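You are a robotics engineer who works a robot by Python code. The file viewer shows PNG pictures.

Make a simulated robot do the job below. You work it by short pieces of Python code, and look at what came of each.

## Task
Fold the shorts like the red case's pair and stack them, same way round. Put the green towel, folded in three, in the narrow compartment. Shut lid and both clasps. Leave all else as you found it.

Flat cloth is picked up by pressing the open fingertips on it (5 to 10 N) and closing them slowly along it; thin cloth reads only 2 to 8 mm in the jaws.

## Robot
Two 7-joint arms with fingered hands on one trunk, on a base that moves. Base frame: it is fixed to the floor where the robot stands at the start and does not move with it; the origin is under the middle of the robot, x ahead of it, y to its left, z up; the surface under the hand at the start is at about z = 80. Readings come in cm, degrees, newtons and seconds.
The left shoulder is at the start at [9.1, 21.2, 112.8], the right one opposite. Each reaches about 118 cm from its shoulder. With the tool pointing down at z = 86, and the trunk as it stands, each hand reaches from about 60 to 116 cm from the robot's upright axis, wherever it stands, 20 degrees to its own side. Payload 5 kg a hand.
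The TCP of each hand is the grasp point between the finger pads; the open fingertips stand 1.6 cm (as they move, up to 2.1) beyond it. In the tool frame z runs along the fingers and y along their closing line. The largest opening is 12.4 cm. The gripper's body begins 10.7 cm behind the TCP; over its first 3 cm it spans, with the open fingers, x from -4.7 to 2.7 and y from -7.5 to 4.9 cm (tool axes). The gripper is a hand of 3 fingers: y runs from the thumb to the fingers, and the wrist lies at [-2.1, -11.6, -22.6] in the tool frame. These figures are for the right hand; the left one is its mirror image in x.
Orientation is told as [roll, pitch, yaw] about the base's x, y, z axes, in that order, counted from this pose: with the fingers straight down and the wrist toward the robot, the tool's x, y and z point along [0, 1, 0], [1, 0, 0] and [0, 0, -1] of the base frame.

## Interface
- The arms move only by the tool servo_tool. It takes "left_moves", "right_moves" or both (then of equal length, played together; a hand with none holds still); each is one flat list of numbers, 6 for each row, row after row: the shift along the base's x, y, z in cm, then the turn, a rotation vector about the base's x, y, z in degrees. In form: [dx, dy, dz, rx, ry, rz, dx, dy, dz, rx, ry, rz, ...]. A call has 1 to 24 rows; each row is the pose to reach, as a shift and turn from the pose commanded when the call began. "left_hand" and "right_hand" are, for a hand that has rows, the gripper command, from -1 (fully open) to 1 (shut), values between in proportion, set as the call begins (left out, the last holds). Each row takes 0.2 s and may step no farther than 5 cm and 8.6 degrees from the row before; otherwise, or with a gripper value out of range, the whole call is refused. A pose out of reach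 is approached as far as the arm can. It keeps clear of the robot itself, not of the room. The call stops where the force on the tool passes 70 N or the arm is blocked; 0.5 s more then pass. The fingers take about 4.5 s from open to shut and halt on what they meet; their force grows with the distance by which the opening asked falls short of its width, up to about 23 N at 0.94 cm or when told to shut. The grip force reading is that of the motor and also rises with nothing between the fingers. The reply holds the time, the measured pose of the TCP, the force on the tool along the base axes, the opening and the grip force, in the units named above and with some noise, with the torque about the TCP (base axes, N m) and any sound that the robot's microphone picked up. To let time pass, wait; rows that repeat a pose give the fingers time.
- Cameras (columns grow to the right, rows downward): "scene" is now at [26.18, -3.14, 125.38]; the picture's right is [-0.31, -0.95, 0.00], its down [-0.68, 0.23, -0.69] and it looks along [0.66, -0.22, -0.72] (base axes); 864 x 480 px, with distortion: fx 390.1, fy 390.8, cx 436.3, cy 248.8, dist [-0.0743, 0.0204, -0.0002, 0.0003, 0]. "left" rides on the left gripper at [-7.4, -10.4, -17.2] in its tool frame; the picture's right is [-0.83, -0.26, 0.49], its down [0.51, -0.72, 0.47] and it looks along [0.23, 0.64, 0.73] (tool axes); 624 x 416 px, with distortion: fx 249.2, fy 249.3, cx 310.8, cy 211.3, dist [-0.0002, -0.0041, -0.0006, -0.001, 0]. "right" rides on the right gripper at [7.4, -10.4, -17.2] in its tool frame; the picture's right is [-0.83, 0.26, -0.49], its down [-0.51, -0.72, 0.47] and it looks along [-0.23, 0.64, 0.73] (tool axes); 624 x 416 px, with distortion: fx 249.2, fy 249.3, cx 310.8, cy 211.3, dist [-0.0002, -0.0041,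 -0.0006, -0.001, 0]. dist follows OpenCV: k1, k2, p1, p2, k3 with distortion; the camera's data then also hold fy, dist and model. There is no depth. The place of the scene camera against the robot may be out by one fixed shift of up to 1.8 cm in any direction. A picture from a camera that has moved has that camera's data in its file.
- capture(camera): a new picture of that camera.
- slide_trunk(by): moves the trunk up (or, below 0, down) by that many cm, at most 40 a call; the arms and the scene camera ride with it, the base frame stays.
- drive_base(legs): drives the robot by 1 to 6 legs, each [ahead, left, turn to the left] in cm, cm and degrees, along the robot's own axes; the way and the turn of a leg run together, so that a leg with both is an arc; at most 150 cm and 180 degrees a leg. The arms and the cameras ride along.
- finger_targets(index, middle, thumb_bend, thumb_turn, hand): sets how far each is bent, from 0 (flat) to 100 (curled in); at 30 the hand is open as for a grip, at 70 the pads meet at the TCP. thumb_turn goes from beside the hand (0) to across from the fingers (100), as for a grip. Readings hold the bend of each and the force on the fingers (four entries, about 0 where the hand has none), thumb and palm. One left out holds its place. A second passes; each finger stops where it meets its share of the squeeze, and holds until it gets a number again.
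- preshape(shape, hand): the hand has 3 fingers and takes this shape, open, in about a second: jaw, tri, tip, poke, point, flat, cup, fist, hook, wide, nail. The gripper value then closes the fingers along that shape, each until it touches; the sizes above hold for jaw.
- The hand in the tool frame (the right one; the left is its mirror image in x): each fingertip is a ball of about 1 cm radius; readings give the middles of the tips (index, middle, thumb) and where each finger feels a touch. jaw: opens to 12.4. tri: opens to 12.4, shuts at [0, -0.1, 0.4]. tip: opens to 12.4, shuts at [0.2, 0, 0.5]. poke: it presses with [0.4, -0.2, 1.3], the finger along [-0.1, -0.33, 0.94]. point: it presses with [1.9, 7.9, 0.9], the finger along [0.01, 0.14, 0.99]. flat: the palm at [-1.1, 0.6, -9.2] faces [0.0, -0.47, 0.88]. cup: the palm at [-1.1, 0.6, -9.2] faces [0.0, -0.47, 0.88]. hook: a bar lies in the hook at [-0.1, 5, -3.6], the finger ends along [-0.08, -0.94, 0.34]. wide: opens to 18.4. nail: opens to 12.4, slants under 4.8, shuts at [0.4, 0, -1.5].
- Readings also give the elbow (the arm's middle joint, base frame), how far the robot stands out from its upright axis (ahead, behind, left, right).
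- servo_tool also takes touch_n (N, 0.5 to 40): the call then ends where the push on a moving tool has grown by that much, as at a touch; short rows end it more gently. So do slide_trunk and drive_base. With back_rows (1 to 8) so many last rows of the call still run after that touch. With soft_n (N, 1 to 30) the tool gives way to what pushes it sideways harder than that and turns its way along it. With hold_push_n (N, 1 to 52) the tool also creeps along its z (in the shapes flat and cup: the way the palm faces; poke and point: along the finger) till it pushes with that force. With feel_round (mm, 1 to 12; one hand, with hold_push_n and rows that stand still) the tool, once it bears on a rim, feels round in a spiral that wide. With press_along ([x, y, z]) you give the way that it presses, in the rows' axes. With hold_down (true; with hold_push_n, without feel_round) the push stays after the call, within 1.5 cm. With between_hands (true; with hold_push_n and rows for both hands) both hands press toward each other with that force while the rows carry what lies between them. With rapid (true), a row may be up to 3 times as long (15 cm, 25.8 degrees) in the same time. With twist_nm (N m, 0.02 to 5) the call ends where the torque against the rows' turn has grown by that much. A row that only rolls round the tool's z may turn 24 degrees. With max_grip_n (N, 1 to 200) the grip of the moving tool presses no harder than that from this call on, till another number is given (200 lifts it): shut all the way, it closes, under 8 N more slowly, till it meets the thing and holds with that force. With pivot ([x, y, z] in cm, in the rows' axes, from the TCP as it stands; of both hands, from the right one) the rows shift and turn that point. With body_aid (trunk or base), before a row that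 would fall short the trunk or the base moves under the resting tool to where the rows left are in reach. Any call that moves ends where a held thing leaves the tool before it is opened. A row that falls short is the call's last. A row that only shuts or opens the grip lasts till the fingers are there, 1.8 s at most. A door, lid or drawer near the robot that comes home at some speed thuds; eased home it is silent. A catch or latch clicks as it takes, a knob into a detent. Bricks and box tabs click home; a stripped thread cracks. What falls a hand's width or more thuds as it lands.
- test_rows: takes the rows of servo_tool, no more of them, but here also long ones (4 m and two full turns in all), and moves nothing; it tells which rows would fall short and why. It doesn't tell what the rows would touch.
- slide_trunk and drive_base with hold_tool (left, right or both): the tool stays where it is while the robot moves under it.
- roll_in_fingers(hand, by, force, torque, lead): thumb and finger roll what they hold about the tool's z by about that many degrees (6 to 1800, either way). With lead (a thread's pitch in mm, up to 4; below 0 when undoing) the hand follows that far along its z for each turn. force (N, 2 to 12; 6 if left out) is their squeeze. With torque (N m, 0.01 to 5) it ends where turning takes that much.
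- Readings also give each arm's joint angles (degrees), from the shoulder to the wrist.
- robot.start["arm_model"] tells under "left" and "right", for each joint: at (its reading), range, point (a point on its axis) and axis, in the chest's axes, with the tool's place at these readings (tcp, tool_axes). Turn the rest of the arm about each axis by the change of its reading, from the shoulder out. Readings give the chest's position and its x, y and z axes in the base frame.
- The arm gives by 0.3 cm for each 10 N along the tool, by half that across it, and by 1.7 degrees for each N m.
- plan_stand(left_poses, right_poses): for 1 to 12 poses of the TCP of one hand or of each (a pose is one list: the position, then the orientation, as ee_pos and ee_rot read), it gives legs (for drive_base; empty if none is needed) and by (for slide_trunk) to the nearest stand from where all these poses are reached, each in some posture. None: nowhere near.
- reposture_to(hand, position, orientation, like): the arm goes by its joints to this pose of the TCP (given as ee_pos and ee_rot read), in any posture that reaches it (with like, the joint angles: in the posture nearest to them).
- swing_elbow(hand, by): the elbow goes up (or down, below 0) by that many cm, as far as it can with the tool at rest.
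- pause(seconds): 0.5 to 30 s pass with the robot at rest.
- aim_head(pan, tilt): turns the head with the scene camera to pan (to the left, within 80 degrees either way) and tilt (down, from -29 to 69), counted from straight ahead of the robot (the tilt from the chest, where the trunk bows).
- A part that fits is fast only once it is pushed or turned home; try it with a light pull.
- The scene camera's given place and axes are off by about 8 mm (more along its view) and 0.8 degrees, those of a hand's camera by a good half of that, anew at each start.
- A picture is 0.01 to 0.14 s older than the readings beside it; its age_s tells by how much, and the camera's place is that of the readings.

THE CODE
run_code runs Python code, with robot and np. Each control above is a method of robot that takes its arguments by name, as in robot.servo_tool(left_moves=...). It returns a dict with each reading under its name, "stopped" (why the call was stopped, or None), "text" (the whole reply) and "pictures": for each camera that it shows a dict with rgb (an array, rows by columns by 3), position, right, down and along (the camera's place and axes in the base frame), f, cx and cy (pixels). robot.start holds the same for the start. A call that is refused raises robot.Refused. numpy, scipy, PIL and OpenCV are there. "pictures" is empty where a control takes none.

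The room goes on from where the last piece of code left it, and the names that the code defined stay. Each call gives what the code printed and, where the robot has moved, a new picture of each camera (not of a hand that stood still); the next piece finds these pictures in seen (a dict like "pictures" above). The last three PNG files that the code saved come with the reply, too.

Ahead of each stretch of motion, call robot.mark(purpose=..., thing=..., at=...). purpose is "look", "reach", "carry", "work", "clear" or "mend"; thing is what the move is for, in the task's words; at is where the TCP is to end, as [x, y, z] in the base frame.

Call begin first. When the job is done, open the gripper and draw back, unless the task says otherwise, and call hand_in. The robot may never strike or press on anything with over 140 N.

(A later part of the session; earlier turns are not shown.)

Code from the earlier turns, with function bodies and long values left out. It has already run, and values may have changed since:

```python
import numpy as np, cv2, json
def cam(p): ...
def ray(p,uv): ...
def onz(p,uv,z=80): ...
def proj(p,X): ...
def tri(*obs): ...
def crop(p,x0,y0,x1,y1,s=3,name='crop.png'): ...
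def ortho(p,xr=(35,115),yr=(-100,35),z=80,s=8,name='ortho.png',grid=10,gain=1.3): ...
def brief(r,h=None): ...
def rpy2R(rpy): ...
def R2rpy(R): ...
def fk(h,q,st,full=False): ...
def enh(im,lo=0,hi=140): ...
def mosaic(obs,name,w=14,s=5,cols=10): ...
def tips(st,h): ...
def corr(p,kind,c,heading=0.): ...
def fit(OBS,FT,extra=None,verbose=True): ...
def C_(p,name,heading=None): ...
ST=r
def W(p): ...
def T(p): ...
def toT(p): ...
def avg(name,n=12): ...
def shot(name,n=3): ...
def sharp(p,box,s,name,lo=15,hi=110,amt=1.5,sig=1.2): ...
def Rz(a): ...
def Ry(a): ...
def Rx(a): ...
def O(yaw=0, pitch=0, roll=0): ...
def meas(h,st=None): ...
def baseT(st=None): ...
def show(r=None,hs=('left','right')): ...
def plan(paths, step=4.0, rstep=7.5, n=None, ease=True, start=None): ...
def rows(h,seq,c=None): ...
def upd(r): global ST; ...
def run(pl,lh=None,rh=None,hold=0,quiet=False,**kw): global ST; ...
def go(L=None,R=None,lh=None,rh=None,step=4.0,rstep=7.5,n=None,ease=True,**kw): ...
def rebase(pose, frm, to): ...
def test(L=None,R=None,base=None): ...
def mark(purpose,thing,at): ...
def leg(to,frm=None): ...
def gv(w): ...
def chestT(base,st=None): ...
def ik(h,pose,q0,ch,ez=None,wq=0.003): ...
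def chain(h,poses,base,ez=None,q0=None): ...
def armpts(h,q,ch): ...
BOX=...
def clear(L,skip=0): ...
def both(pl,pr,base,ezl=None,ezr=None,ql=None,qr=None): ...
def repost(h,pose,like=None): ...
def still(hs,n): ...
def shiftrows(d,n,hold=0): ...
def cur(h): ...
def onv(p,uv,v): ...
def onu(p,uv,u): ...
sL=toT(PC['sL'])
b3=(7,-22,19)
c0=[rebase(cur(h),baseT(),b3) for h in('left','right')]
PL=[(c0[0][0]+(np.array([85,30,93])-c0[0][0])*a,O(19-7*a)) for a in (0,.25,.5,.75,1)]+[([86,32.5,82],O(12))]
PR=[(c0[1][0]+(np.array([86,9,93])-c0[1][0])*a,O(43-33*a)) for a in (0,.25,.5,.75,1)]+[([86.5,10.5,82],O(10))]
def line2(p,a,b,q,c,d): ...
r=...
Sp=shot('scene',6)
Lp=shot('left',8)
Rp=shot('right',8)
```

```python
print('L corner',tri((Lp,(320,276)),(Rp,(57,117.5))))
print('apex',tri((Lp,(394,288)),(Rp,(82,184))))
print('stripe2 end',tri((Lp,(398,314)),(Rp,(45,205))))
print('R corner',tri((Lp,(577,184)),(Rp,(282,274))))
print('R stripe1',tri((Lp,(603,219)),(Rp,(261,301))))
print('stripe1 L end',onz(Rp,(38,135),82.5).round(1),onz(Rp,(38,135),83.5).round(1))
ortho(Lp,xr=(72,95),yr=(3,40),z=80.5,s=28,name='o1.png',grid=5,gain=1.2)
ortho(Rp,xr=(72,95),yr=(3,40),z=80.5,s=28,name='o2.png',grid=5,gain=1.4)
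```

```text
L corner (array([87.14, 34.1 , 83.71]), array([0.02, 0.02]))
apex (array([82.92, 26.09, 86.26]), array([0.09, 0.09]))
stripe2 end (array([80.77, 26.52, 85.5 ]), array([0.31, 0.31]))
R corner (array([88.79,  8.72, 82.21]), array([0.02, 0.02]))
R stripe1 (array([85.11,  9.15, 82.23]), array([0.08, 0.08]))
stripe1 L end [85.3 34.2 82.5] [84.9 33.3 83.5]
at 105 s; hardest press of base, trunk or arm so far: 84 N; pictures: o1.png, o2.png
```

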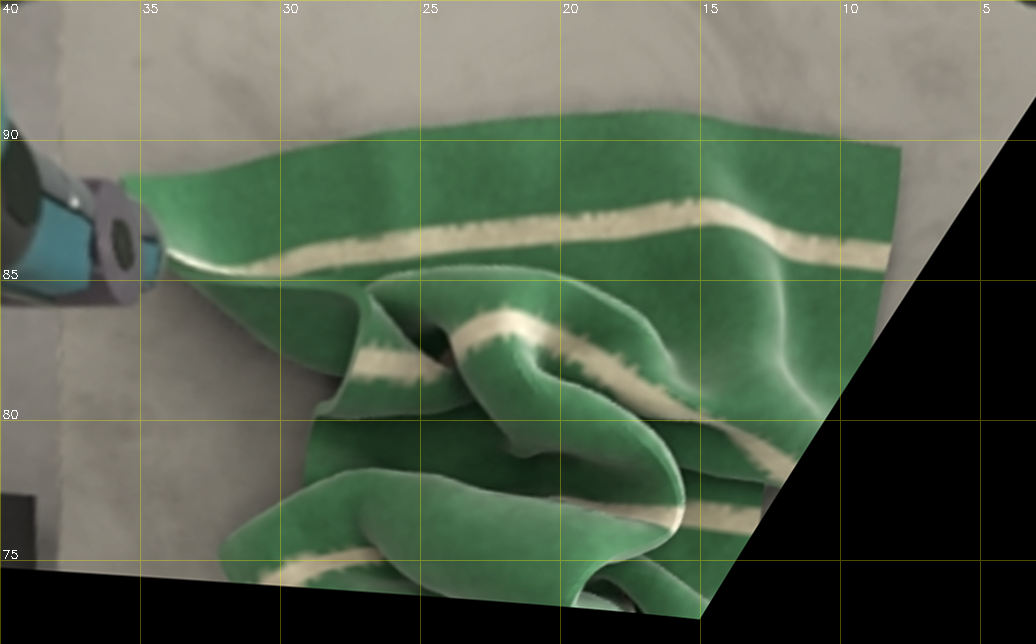

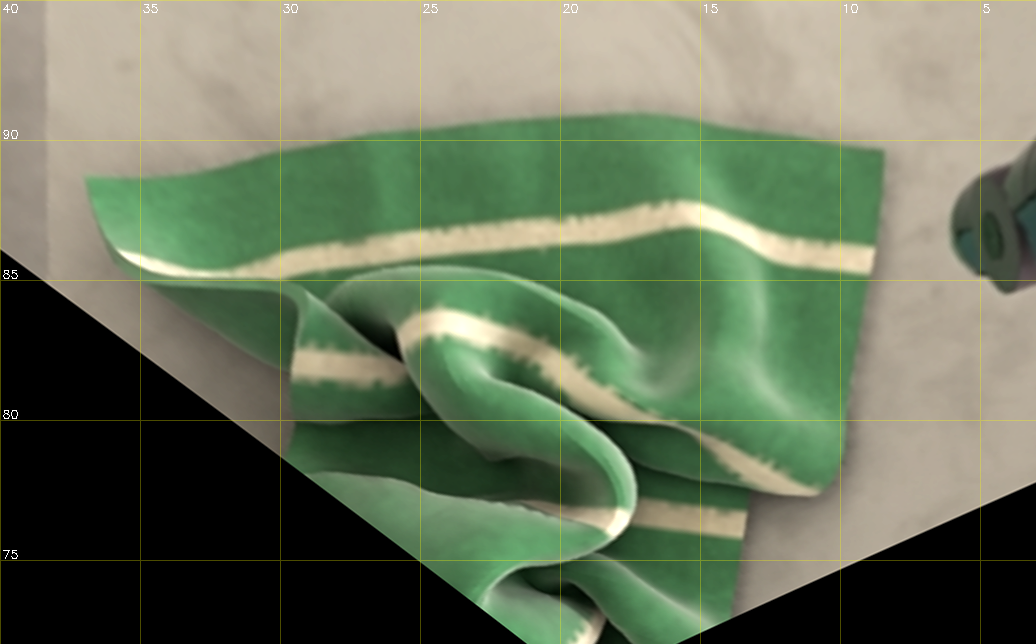

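```python
Lw=[([88.3,32.5,86.5],O(10,-1)),([88.0,32.5,84.3],O(10,-1)),([85.3,32.3,82.7],O(10,-1))]
Rw=[([86.3,10.6,86.5],O(10,-1)),([86.2,11.1,84.3],O(10,-1)),([86.2,11.2,83.0],O(10,-1))]
test(L=Lw,R=Rw)
mark('reach','green towel, far corners',[85.7,21.7,82])
r=go(L=Lw,R=Rw,lh=gv(3.9),rh=gv(3.9),step=1.6)
r=run(still(['left','right'],7),hold_push_n=7)
Lp=shot('left',4);Rp=shot('right',4)
crop(Lp,230,170,410,350,4,'c1.png');crop(Rp,0,30,180,210,4,'c2.png')
```

```text
every row is in reach
t 107.8 stopped: None base [  6.5 -22.1  19.6] trunk [-54.4, 1.9]
 left: [85.3 32.4 82.7] rpy [ 0. -1. 10.] F [-0.2 -0.1  0.5] open 3.99 grip 0.0 ff [0.1, 0.1, 0.0, 0.0, 0.0, 0.1] elbow [ 30.  30. 112.] q [66, 28, -58, 55, 48, -46, 14]
 right: [86.2 11.2 83. ] rpy [-0. -1. 10.] F [ 0.  -0.3 -0.4] open 4.0 grip 0.0 ff [0.0, 0.1, 0.0, 0.0, 0.1, 0.0] elbow [ 54. -32. 109.] q [65, 9, -65, 63, 17, -68, 63]
t 109.7 stopped: None base [  6.5 -22.1  19.6] trunk [-54.4, 1.9]
 left: [85.2 32.3 82.1] rpy [-0. -0. 10.] F [0.7 0.8 8. ] open 3.9 grip 0.0 ff [0.0, 0.1, 0.0, 0.0, 0.0, 0.1] elbow [ 30.  29. 112.] q [66, 28, -58, 54, 49, -46, 14]
 right: [86.1 11.2 82.3] rpy [-0. -1. 10.] F [ 0.9 -1.1  8.1] open 3.64 grip 0.1 ff [0.0, 0.0, 0.0, 0.1, 0.1, 0.0] elbow [ 54. -32. 109.] q [65, 9, -65, 62, 17, -68, 64]
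at 110 s; hardest press of base, trunk or arm so far: 84 N; pictures: scene, right, left, c1.png, c2.png
```

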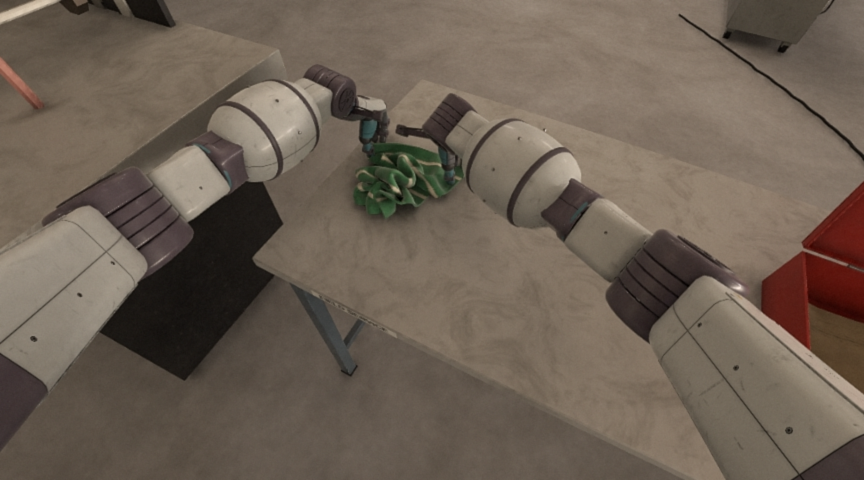

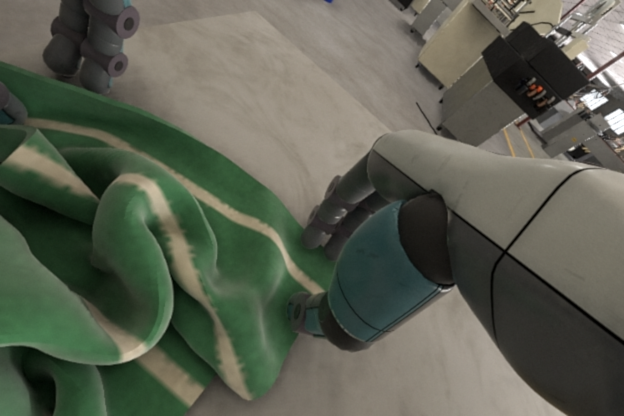

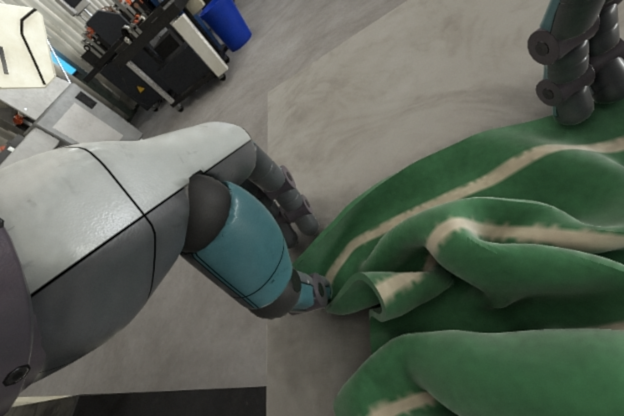

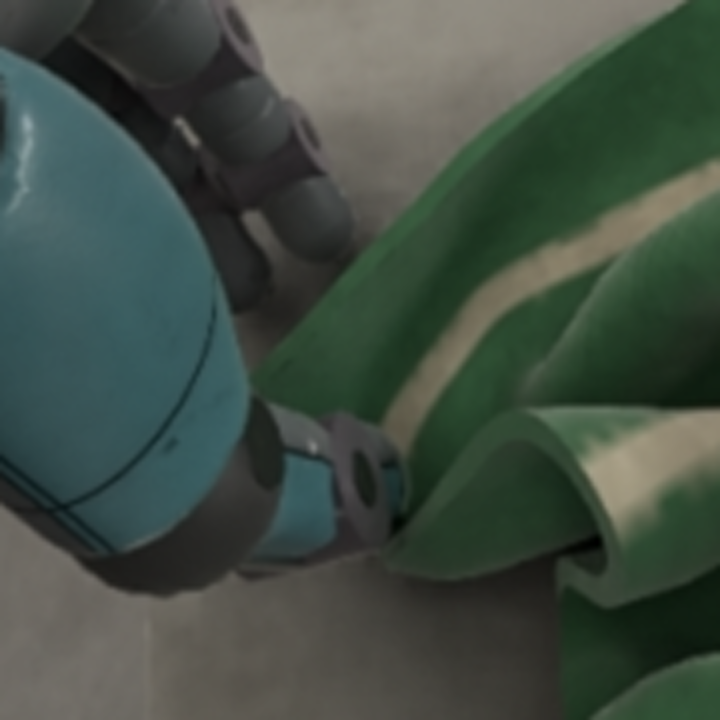

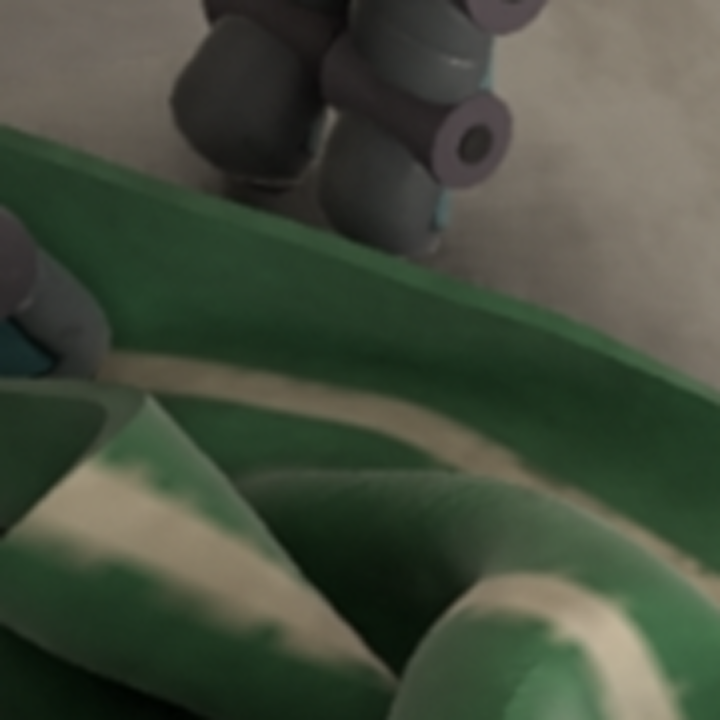

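```python
r=run(shiftrows({'left':(-1.5,-0.25,0),'right':(-0.8,-0.1,0)},7,4),lh=1,rh=1,hold_push_n=7)
Lp=shot('left',4);Rp=shot('right',4)
crop(Lp,460,0,624,170,4,'c1.png');crop(Rp,0,10,180,190,4,'c2.png')
```

```text
t 112.5 stopped: None base [  6.5 -22.1  19.6] trunk [-54.4, 1.9]
 left: [83.7 32.  82. ] rpy [-0. -1. 10.] F [-0.5 -1.8  4.5] open 0.0 grip 22.5 ff [0.0, 0.0, 0.0, 0.1, 0.1, 0.1] elbow [ 28.  31. 112.] q [64, 30, -57, 58, 47, -46, 16]
 right: [85.3 11.1 82.2] rpy [-0. -1. 10.] F [-0.7  0.3  5.9] open 0.0 grip 23.2 ff [0.0, 0.0, 0.1, 0.1, 0.0, 0.1] elbow [ 54. -32. 109.] q [64, 9, -65, 64, 17, -69, 64]
at 115 s; hardest press of base, trunk or arm so far: 84 N; pictures: scene, right, left, c1.png, c2.png
```

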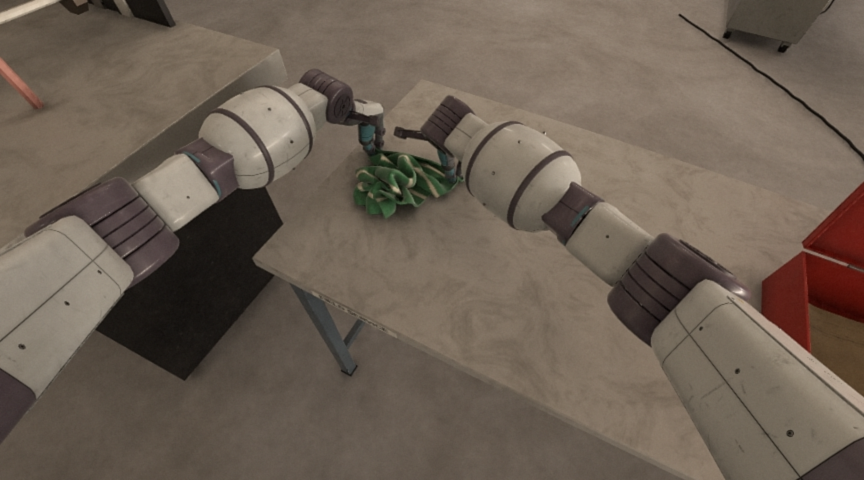

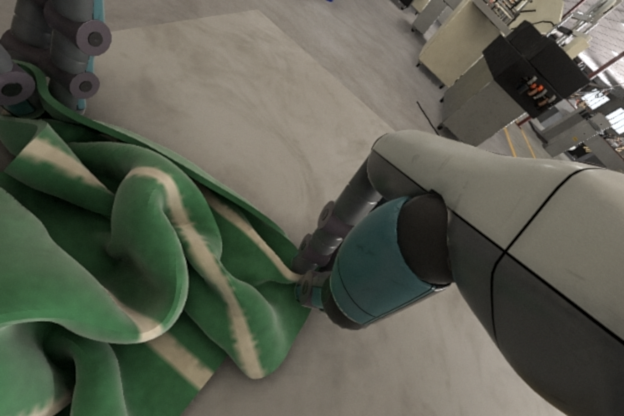

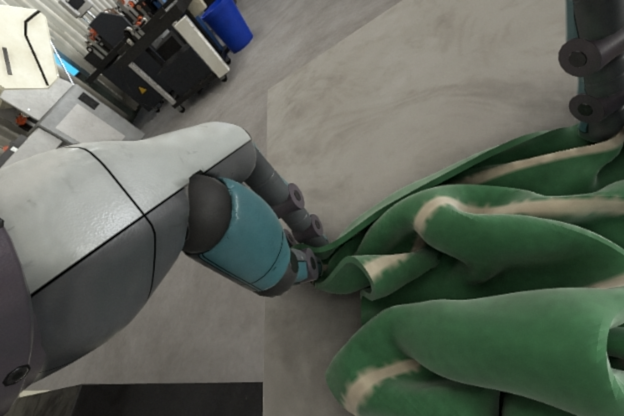

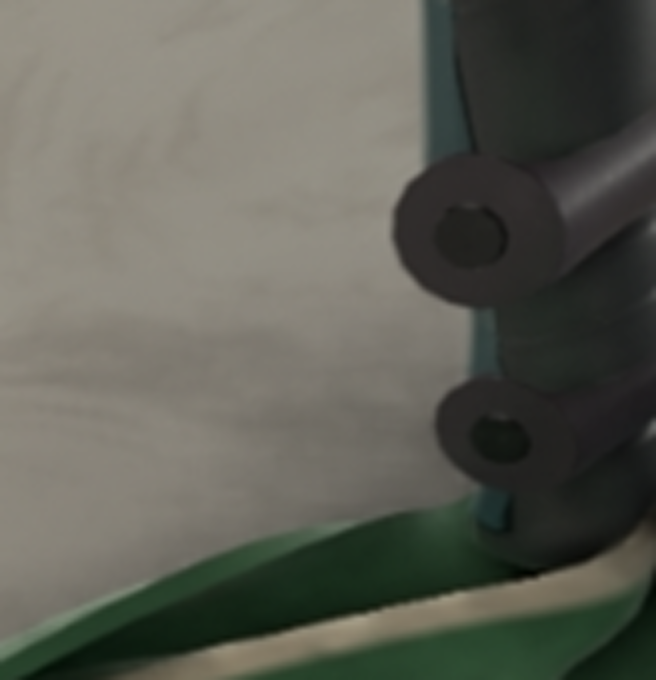

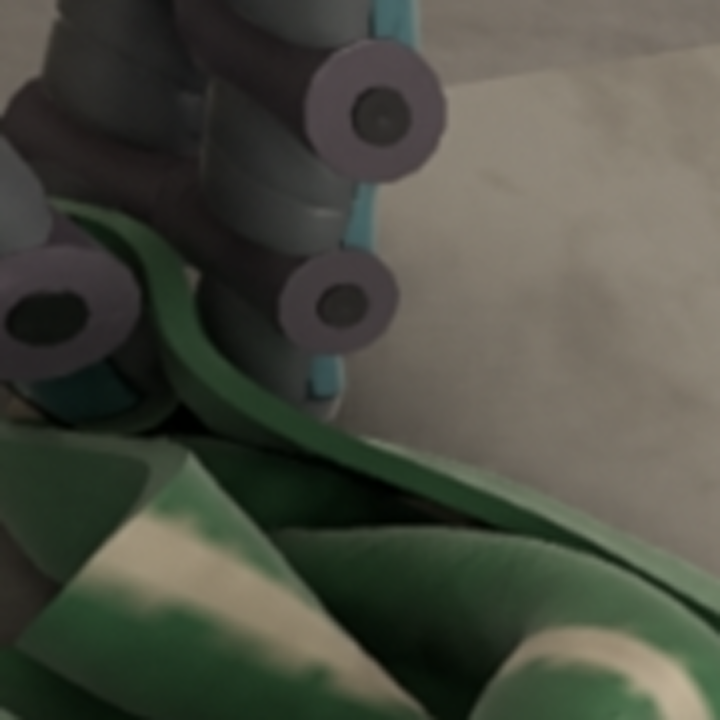

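```python
def pair(c,yaw,pitch,half,toe=0):
    d=Rz(yaw)@[0,1,0];c=np.array(c,float)
    return (c+d*half,Rz(yaw)@O(-toe,pitch)),(c-d*half,Rz(yaw)@O(toe,pitch))
def go2(wp,**kw):
    ps=[pair(*w) for w in wp];return go(L=[p[0] for p in ps],R=[p[1] for p in ps],**kw)
def test2(wp,model=False,**kw):
    ps=[pair(*w) for w in wp];test(L=[p[0] for p in ps],R=[p[1] for p in ps],**kw)
    if model: both([p[0] for p in ps],[p[1] for p in ps],kw.get('base') or baseT())
wp=[([84.5,21,87],7,-2,10.7,0),([84.5,17,100],10,-8,11,0),([85,11,118],15,-18,11.1,0),([86,6,134],19.6,-28,11.1,0)]
test2(wp,True)
mark('work','green towel, shake out flat',[86,6,134])
r=go2(wp,step=3.2)
```

```text
every row is in reach
 err 0.0 0.0 gap 0.6 L [ 65  33 -57  65  49 -49  15] [ 27.  33. 113.] R [ 66  11 -64  69  16 -74  66] [ 55. -33. 110.] {'table': 21.4, 'case': 26.2, 'lid': 36.0, 'slab': 9.0}
 err 0.0 0.0 gap 1.2 L [ 67  38 -54  83  41 -58  29] [ 25.  35. 116.] R [ 70  19 -62  85  18 -81  63] [ 58. -40. 113.] {'table': 26.3, 'case': 23.5, 'lid': 30.0, 'slab': 9.0}
 err 0.0 0.0 gap 1.4 L [ 73  37 -50  98  33 -72  42] [ 27.  36. 119.] R [ 77  28 -57  99  22 -84  57] [ 60. -46. 120.] {'table': 32.7, 'case': 24.9, 'lid': 24.2, 'slab': 11.0}
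 err 0.0 0.0 gap 1.4 L [ 83  32 -49 103  26 -83  48] [ 32.  34. 125.] R [ 84  34 -51 103  27 -82  49] [ 62. -50. 126.] {'table': 39.0, 'case': 29.1, 'lid': 21.4, 'slab': 16.3}
t 121.7 stopped: None base [  6.5 -22.1  19.6] trunk [-54.4, 1.9]
 left: [ 82.4  16.6 133.7] rpy [ -0. -28.  20.] F [-0.4 -0.   0.3] open 0.0 grip 23.2 ff [0.0, 0.0, 0.1, 0.1, 0.0, 0.0] elbow [ 32.  34. 125.] q [83, 32, -49, 103, 26, -82, 49]
 right: [ 89.9  -4.5 133.6] rpy [  0. -28.  19.] F [ 0.2  0.  -0.7] open 0.0 grip 22.8 ff [0.0, 0.0, 0.1, 0.1, 0.1, 0.0] elbow [ 62. -51. 126.] q [84, 34, -51, 103, 27, -81, 50]
at 122 s; hardest press of base, trunk or arm so far: 84 N; pictures: scene, right, left
```

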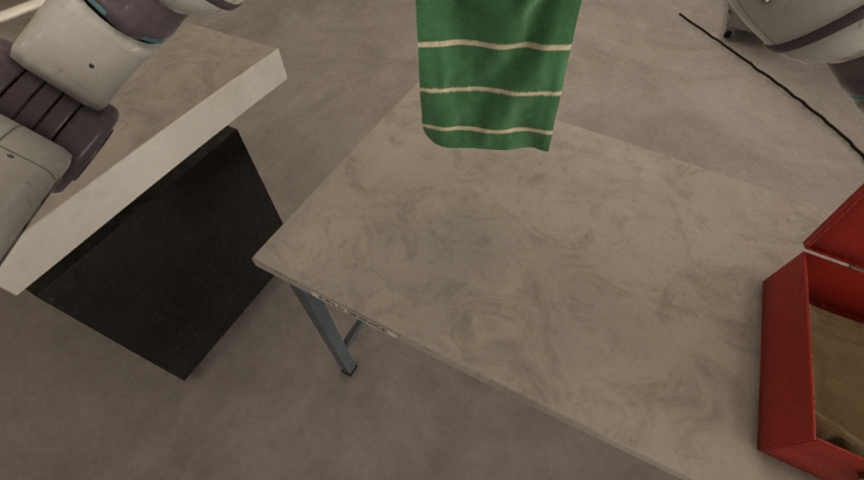

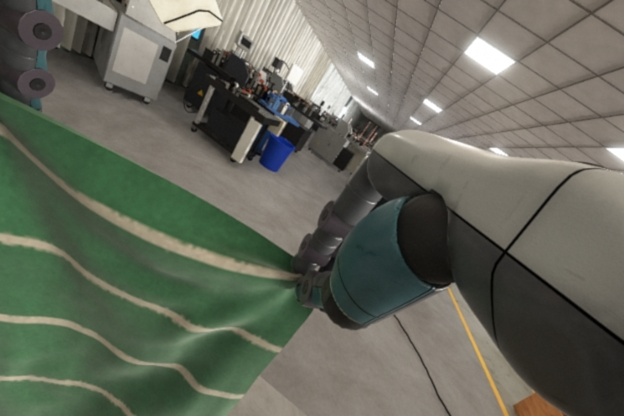

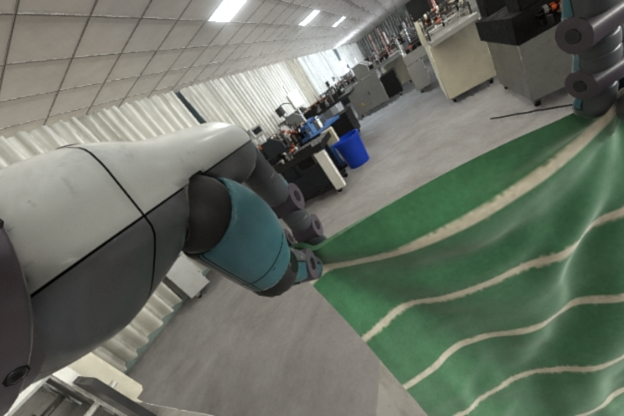

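```python
mark('carry','green towel',[90,-20,134])
b4=(6.5,-20,0)
r=upd(robot.drive_base(legs=[leg(b4)]));show(r)
r=upd(robot.aim_head(pan=0,tilt=42))
Sp=shot('scene',8);Lp=shot('left',4);Rp=shot('right',4)
crop(Sp,300,0,580,330,3,'c1.png')
```

```text
t 124.3 stopped: None base [  6.9 -19.3  -0.2] trunk [-54.4, 1.9]
 left: [ 90.9  -9.2 133.6] rpy [  0. -28.  -0.] F [ 0.2 -0.2 -0.2] open 0.0 grip 22.7 ff [0.0, 0.0, 0.1, 0.0, 0.0, 0.0] elbow [ 49.  25. 125.] q [83, 32, -49, 103, 26, -82, 49]
 right: [ 90.8 -31.7 133.6] rpy [ -0. -28.  -0.] F [ 0.2  0.2 -0.6] open 0.0 grip 22.6 ff [0.1, 0.0, 0.0, 0.0, 0.0, 0.0] elbow [ 49. -65. 126.] q [84, 34, -51, 103, 27, -81, 50]
at 128 s; hardest press of base, trunk or arm so far: 84 N; pictures: scene, right, left, c1.png
```

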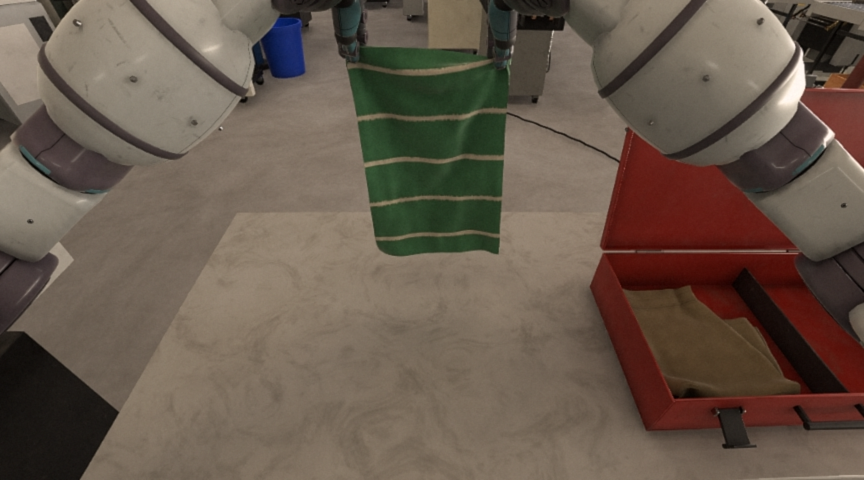

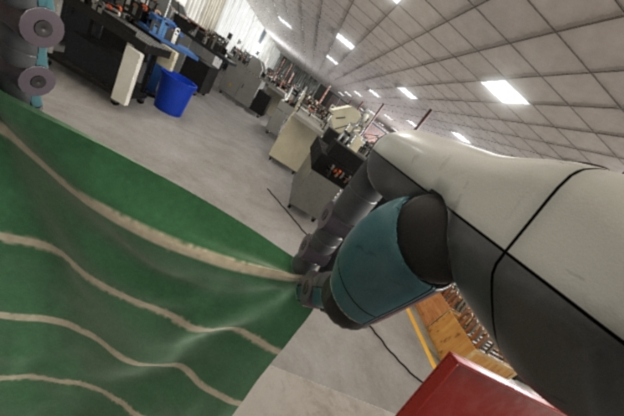

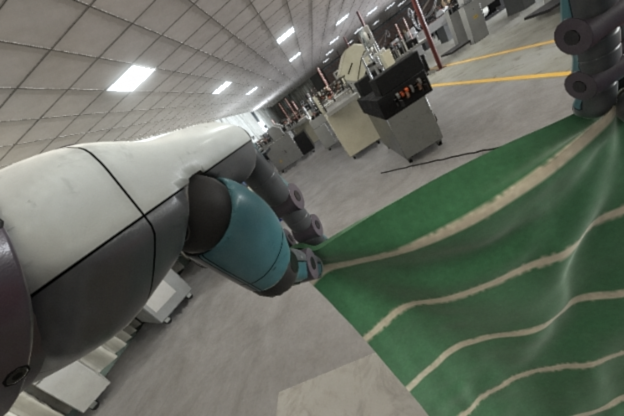

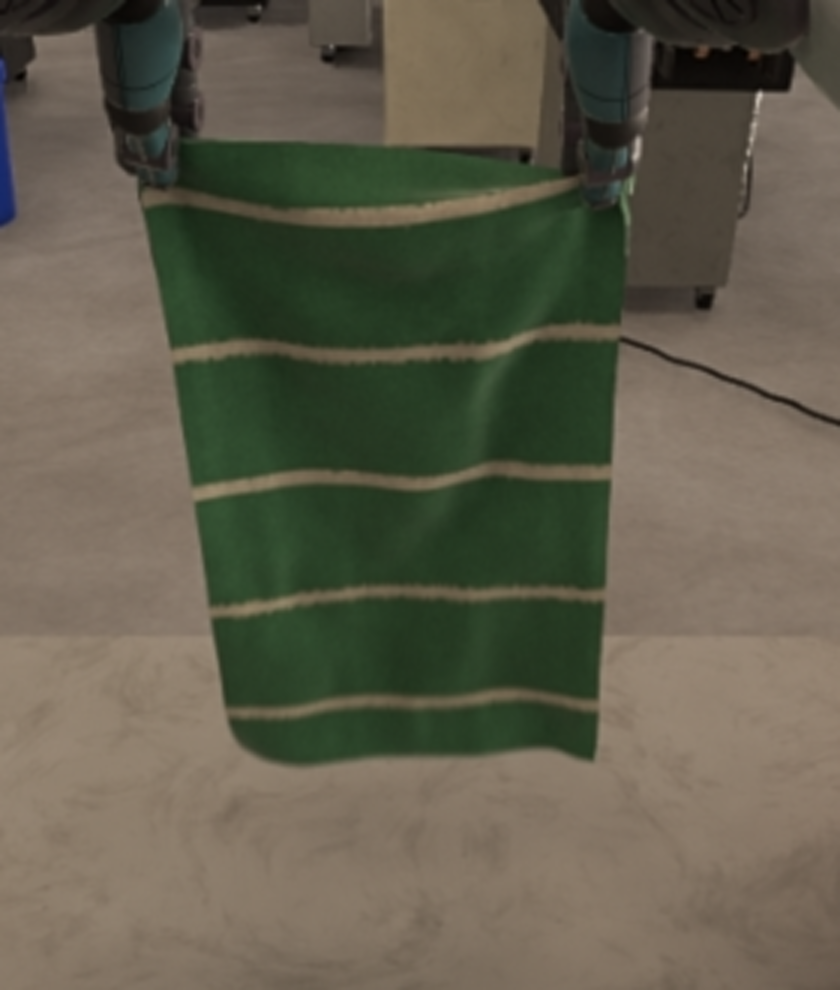

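```python
for nm,pts in dict(mid=[(425,48),(425,72),(425,118),(425,160),(425,198),(425,234),(425,252)],left=[(347,66),(357,119),(364,165),(370,204),(375,238)],right=[(509,62),(507,111),(504,157),(502,198),(500,236),(498,253)]).items():
    print(nm,[onu(Sp,uv,90.8)[1:].tolist() for uv in pts])
print(tri((Sp,(357,119)),(Lp,(365,340))),tri((Sp,(364,165)),(Lp,(405,388))),tri((Sp,(507,111)),(Rp,(280,350))),tri((Sp,(504,157)),(Rp,(243,397))))
```

```text
mid [[-20.4, 133.9], [-20.3, 130.2], [-20.3, 122.3], [-20.2, 114.0], [-20.1, 105.3], [-20.0, 95.8], [-20.0, 90.4]]
left [[-7.7, 131.1], [-8.3, 122.1], [-8.5, 112.9], [-8.8, 103.8], [-8.9, 94.6]]
right [[-33.9, 131.9], [-34.6, 123.7], [-35.1, 114.7], [-35.9, 105.4], [-36.7, 95.2], [-36.8, 90.1]]
(array([ 91.39,  -8.19, 121.85]), array([0.02, 0.02])) (array([ 91.09,  -8.44, 112.75]), array([0.03, 0.03])) (array([ 91.66, -34.74, 123.33]), array([0.02, 0.02])) (array([ 91.86, -35.34, 114.12]), array([0.02, 0.02]))
at 128 s; hardest press of base, trunk or arm so far: 84 N; pictures: none, as the robot has not moved
```

```python
def tw(u,z,p,dz=1.3,half=11.25,vc=-20.4): return ([u,vc+half,z+dz/2],O(0,p)),([u,vc-half,z-dz/2],O(0,p))
def gow(wp,**kw):
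    ps=[tw(*w) for w in wp];return go(L=[p[0] for p in ps],R=[p[1] for p in ps],**kw)
wp=[(99,131,-28),(103,126.5,-28),(102.5,123.3,-28),(98,120.7,-27),(88,111.5,-22),(72,95,-8)]
ps=[tw(*w) for w in wp+[(76,89,0),(83,83.5,10)]];test(L=[p[0] for p in ps],R=[p[1] for p in ps]);both([p[0] for p in ps],[p[1] for p in ps],baseT())
mark('work','green towel, lay flat',[72,-20.4,95])
r=gow(wp,step=2.4)
Sp=shot('scene',6)
ortho(Sp,xr=(60,112),yr=(-45,5),z=80.3,s=16,name='o1.png',grid=5,gain=1.6)
```

```text
every row is in reach
 err 0.0 0.0 gap 1.8 L [ 84  28 -51  90  24 -74  45] [ 51.  21. 125.] R [ 84  30 -53  90  25 -72  46] [ 50. -62. 125.] {'table': 38.3, 'case': 27.2, 'lid': 19.9, 'slab': 26.2}
 err 0.0 0.0 gap 1.8 L [ 82  26 -52  83  22 -67  45] [ 52.  20. 124.] R [ 83  27 -54  83  23 -65  46] [ 51. -60. 124.] {'table': 36.9, 'case': 25.8, 'lid': 17.4, 'slab': 26.8}
 err 0.0 0.0 gap 1.8 L [ 80  27 -52  84  21 -66  46] [ 51.  20. 122.] R [ 80  28 -55  84  21 -64  47] [ 50. -61. 122.] {'table': 35.1, 'case': 24.1, 'lid': 17.1, 'slab': 25.5}
 err 0.0 0.0 gap 1.8 L [ 76  30 -52  92  19 -70  49] [ 49.  23. 120.] R [ 77  31 -55  92  20 -67  50] [ 48. -63. 120.] {'table': 32.9, 'case': 22.4, 'lid': 18.8, 'slab': 22.3}
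 err 0.0 0.0 gap 1.8 L [ 67  36 -54 106  18 -75  55] [ 44.  27. 115.] R [ 67  37 -56 106  18 -73  57] [ 43. -68. 116.] {'table': 28.0, 'case': 19.5, 'lid': 23.9, 'slab': 16.5}
 err 0.0 0.0 gap 1.8 L [ 53  42 -58 119  18 -81  63] [ 36.  31. 109.] R [ 54  43 -61 118  18 -78  64] [ 35. -72. 110.] {'table': 23.6, 'case': 15.5, 'lid': 28.7, 'slab': 11.2}
 err 0.0 0.0 gap 1.8 L [ 54  38 -59 106  24 -77  58] [ 38.  28. 108.] R [ 55  39 -62 105  25 -74  59] [ 37. -69. 109.] {'table': 21.9, 'case': 12.6, 'lid': 26.5, 'slab': 14.0}
 err 0.0 0.0 gap 1.8 L [ 59  30 -59  85  34 -74  47] [ 42.  22. 108.] R [ 60  30 -61  84  35 -71  47] [ 42. -62. 109.] {'table': 19.7, 'case': 12.2, 'lid': 21.7, 'slab': 19.9}
t 134.8 stopped: None base [  6.9 -19.3  -0.2] trunk [-54.4, 1.9]
 left: [72.  -9.1 95.7] rpy [-0. -8.  0.] F [0.1 0.  0.3] open 0.0 grip 22.8 ff [0.0, 0.1, 0.0, 0.0, 0.0, 0.0] elbow [ 35.  31. 109.] q [52, 42, -58, 119, 17, -81, 63]
 right: [ 72.  -31.6  94.3] rpy [ 0. -8. -0.] F [-0.   0.2  0.1] open 0.0 grip 22.5 ff [0.1, 0.1, 0.1, 0.0, 0.0, 0.0] elbow [ 35. -71. 110.] q [53, 43, -60, 118, 17, -78, 64]
at 135 s; hardest press of base, trunk or arm so far: 84 N; pictures: scene, right, left, o1.png
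```

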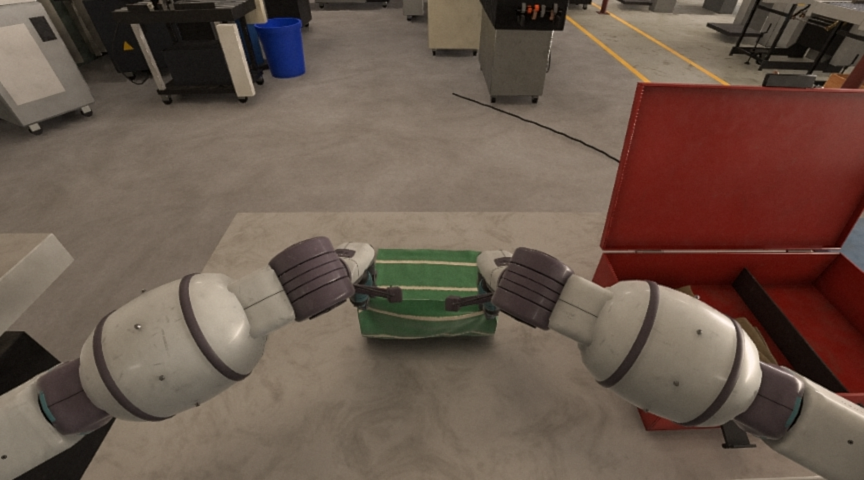

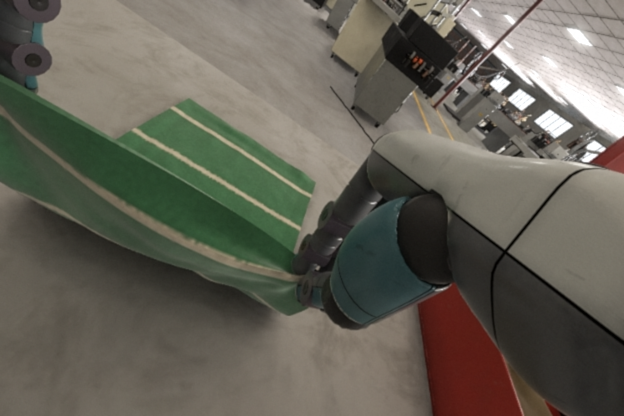

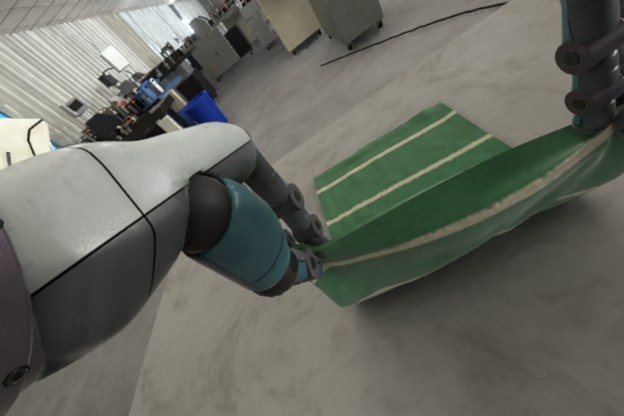

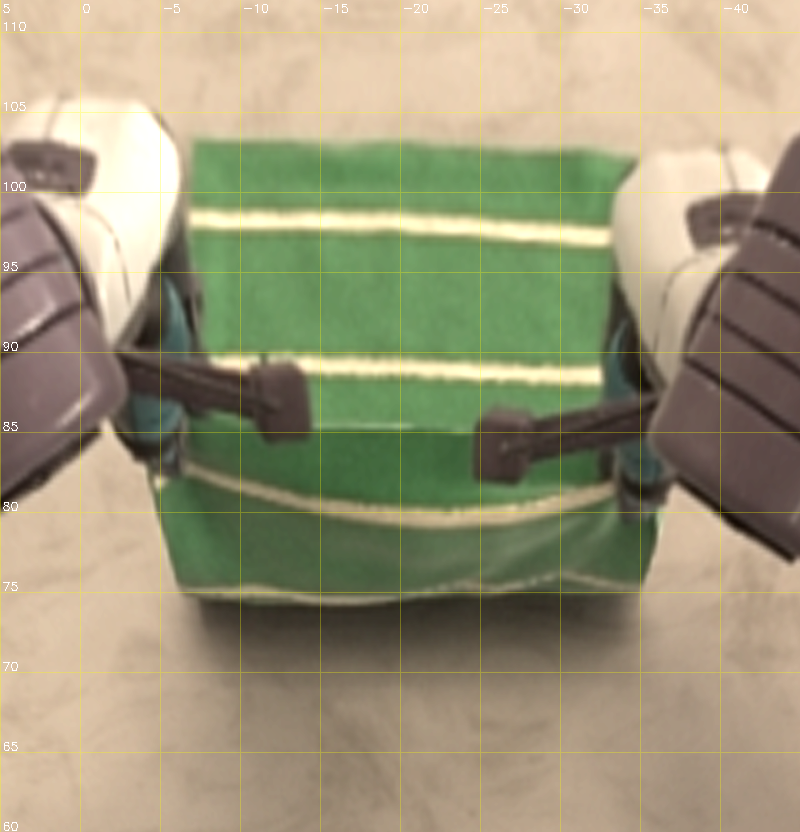

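```python
mark('work','green towel, first fold',[82.6,-20.6,83])
r=go(L=[([73.5,-9.2,92.5],O(0,-3)),([79,-9.4,87.5],O(-1,4)),([83.6,-9.5,83.4],O(-2,8))],R=[([72.5,-31.7,91.3],O(0,-3)),([77.3,-31.8,86.8],O(-1,4)),([81.3,-31.9,83.4],O(-2,8))],step=1.8)
Sp=shot('scene',6);Lp=shot('left',4);Rp=shot('right',4)
ortho(Sp,xr=(60,112),yr=(-45,5),z=80.6,s=16,name='o1.png',grid=5,gain=1.6)
ortho(Lp,xr=(65,105),yr=(-42,0),z=80.8,s=18,name='o2.png',grid=5,gain=1.3)
```

```text
t 138.5 stopped: None base [  6.9 -19.3  -0.2] trunk [-54.4, 1.9]
 left: [83.6 -9.5 83.3] rpy [-0.  8. -2.] F [-0.1 -0.5  0.7] open 0.0 grip 22.8 ff [0.0, 0.0, 0.0, 0.0, 0.1, 0.1] elbow [ 42.  22. 108.] q [58, 29, -59, 85, 33, -71, 46]
 right: [ 81.3 -31.9  83.3] rpy [-0.  8. -2.] F [-0.2 -0.1 -0.3] open 0.0 grip 23.0 ff [0.0, 0.0, 0.0, 0.1, 0.0, 0.1] elbow [ 41. -64. 109.] q [58, 32, -62, 89, 32, -72, 52]
at 139 s; hardest press of base, trunk or arm so far: 84 N; pictures: scene, right, left, o1.png, o2.png
```

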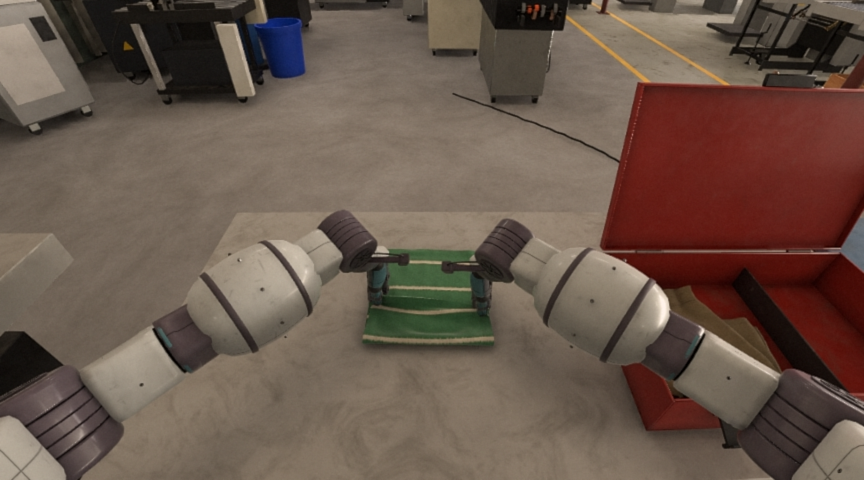

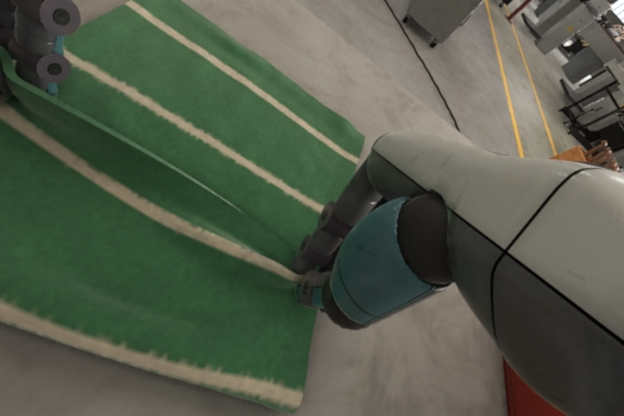

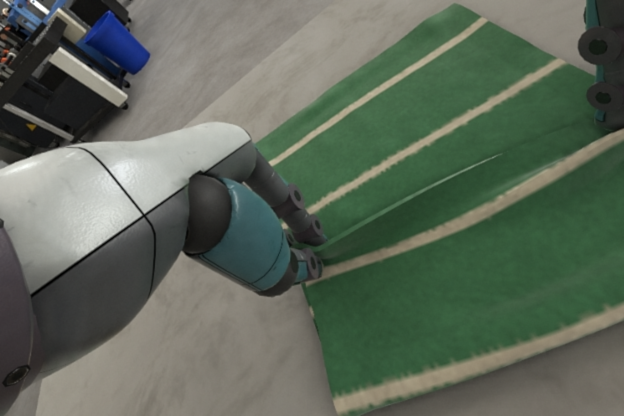

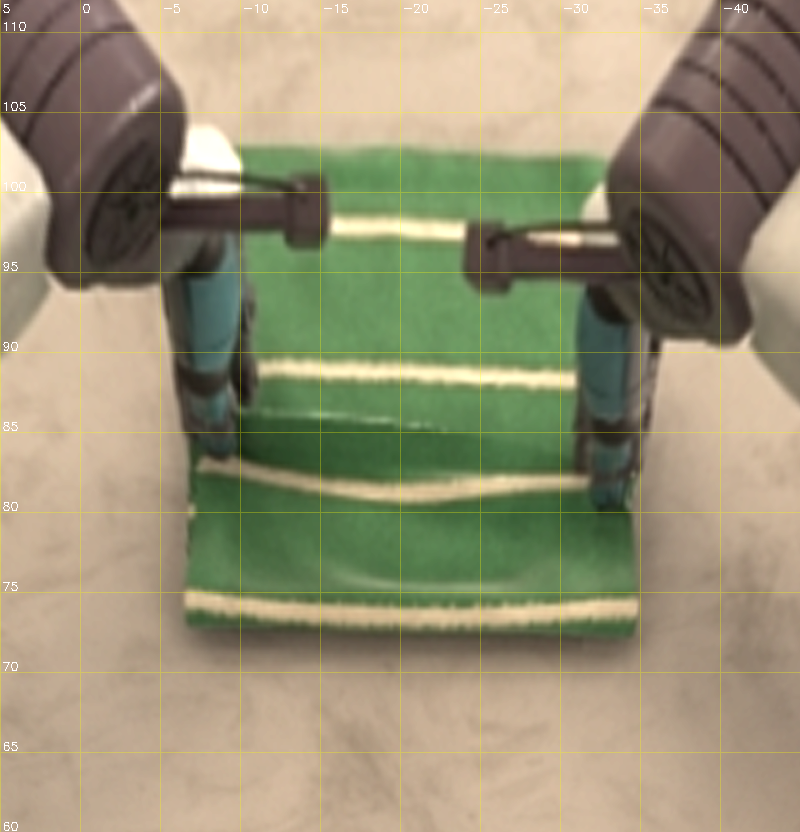

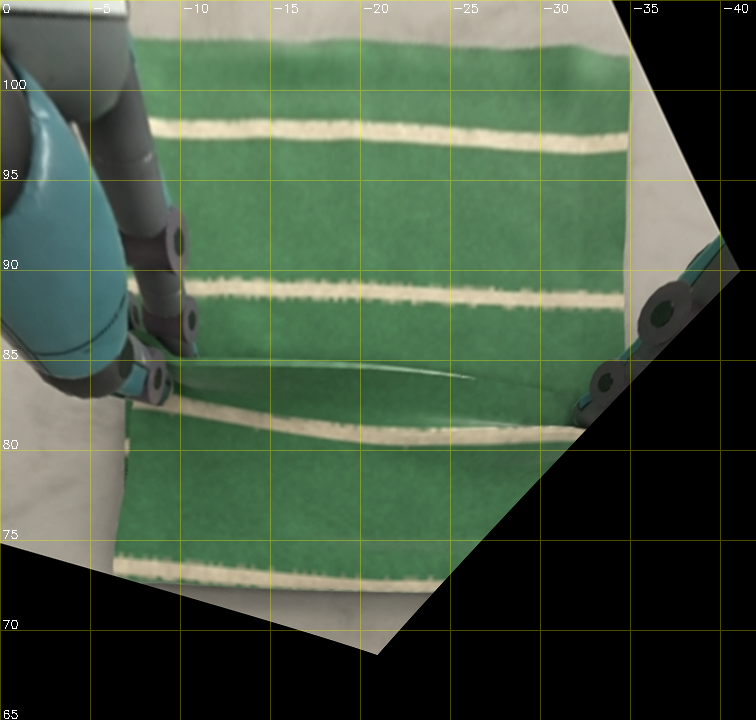

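```python
mark('clear','green towel',[85,-20.6,87])
r=go(L=[([84.0,-9.5,83.7],O(-2,8))],R=[([81.8,-31.9,83.7],O(-2,8))],lh=gv(3.5),rh=gv(3.5),n=5,quiet=True)
mark('reach','green towel, far corners',[99.7,-20.9,82.3])
r=go(L=[([85,-9.5,87],O(-2,6)),([93,-9.6,89],O(-2,2)),([99.8,-9.6,86],O(-2,-1)),([100.2,-9.6,83.4],O(-2,-1))],R=[([83,-31.9,87],O(-2,6)),([92,-32.1,89],O(-2,2)),([98.8,-32.2,86],O(-2,-1)),([99.2,-32.2,83.4],O(-2,-1))],step=3)
Sp=shot('scene',6);Lp=shot('left',4);Rp=shot('right',4)
ortho(Sp,xr=(60,112),yr=(-45,5),z=80.6,s=16,name='o1.png',grid=5,gain=1.6)
for h in('left','right'): print(h,T(tips(ST,h)).round(1).tolist())
print(onz(Lp,(400,212),80.4))
ortho(Lp,xr=(85,110),yr=(-42,0),z=80.4,s=22,name='o2.png',grid=5,gain=1.3)
ortho(Rp,xr=(85,110),yr=(-42,0),z=80.4,s=22,name='o3.png',grid=5,gain=1.3)
```

```text
t 142.6 stopped: None base [  6.9 -19.3  -0.2] trunk [-54.4, 1.9]
 left: [100.2  -9.6  83.4] rpy [-0. -1. -2.] F [-0.2  0.2  0.6] open 3.52 grip 0.1 ff [0.0, 0.0, 0.0, 0.1, 0.1, 0.0] elbow [ 49.  12. 111.] q [67, 17, -59, 54, 32, -52, 36]
 right: [ 99.2 -32.2  83.4] rpy [-0. -1. -2.] F [ 0.1 -0.6 -0.4] open 3.6 grip 0.1 ff [0.0, 0.0, 0.0, 0.0, 0.0, 0.1] elbow [ 48. -54. 112.] q [68, 19, -61, 56, 31, -54, 41]
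left [[102.9, -10.6, 82.9], [103.0, -8.1, 83.0], [97.3, -9.5, 83.0]]
right [[101.9, -31.6, 82.9], [101.9, -33.8, 83.0], [96.3, -32.1, 83.2]]
[101.31520402 -17.78681871  80.4       ]
at 143 s; hardest press of base, trunk or arm so far: 84 N; pictures: scene, right, left, o1.png, o2.png, o3.png
```

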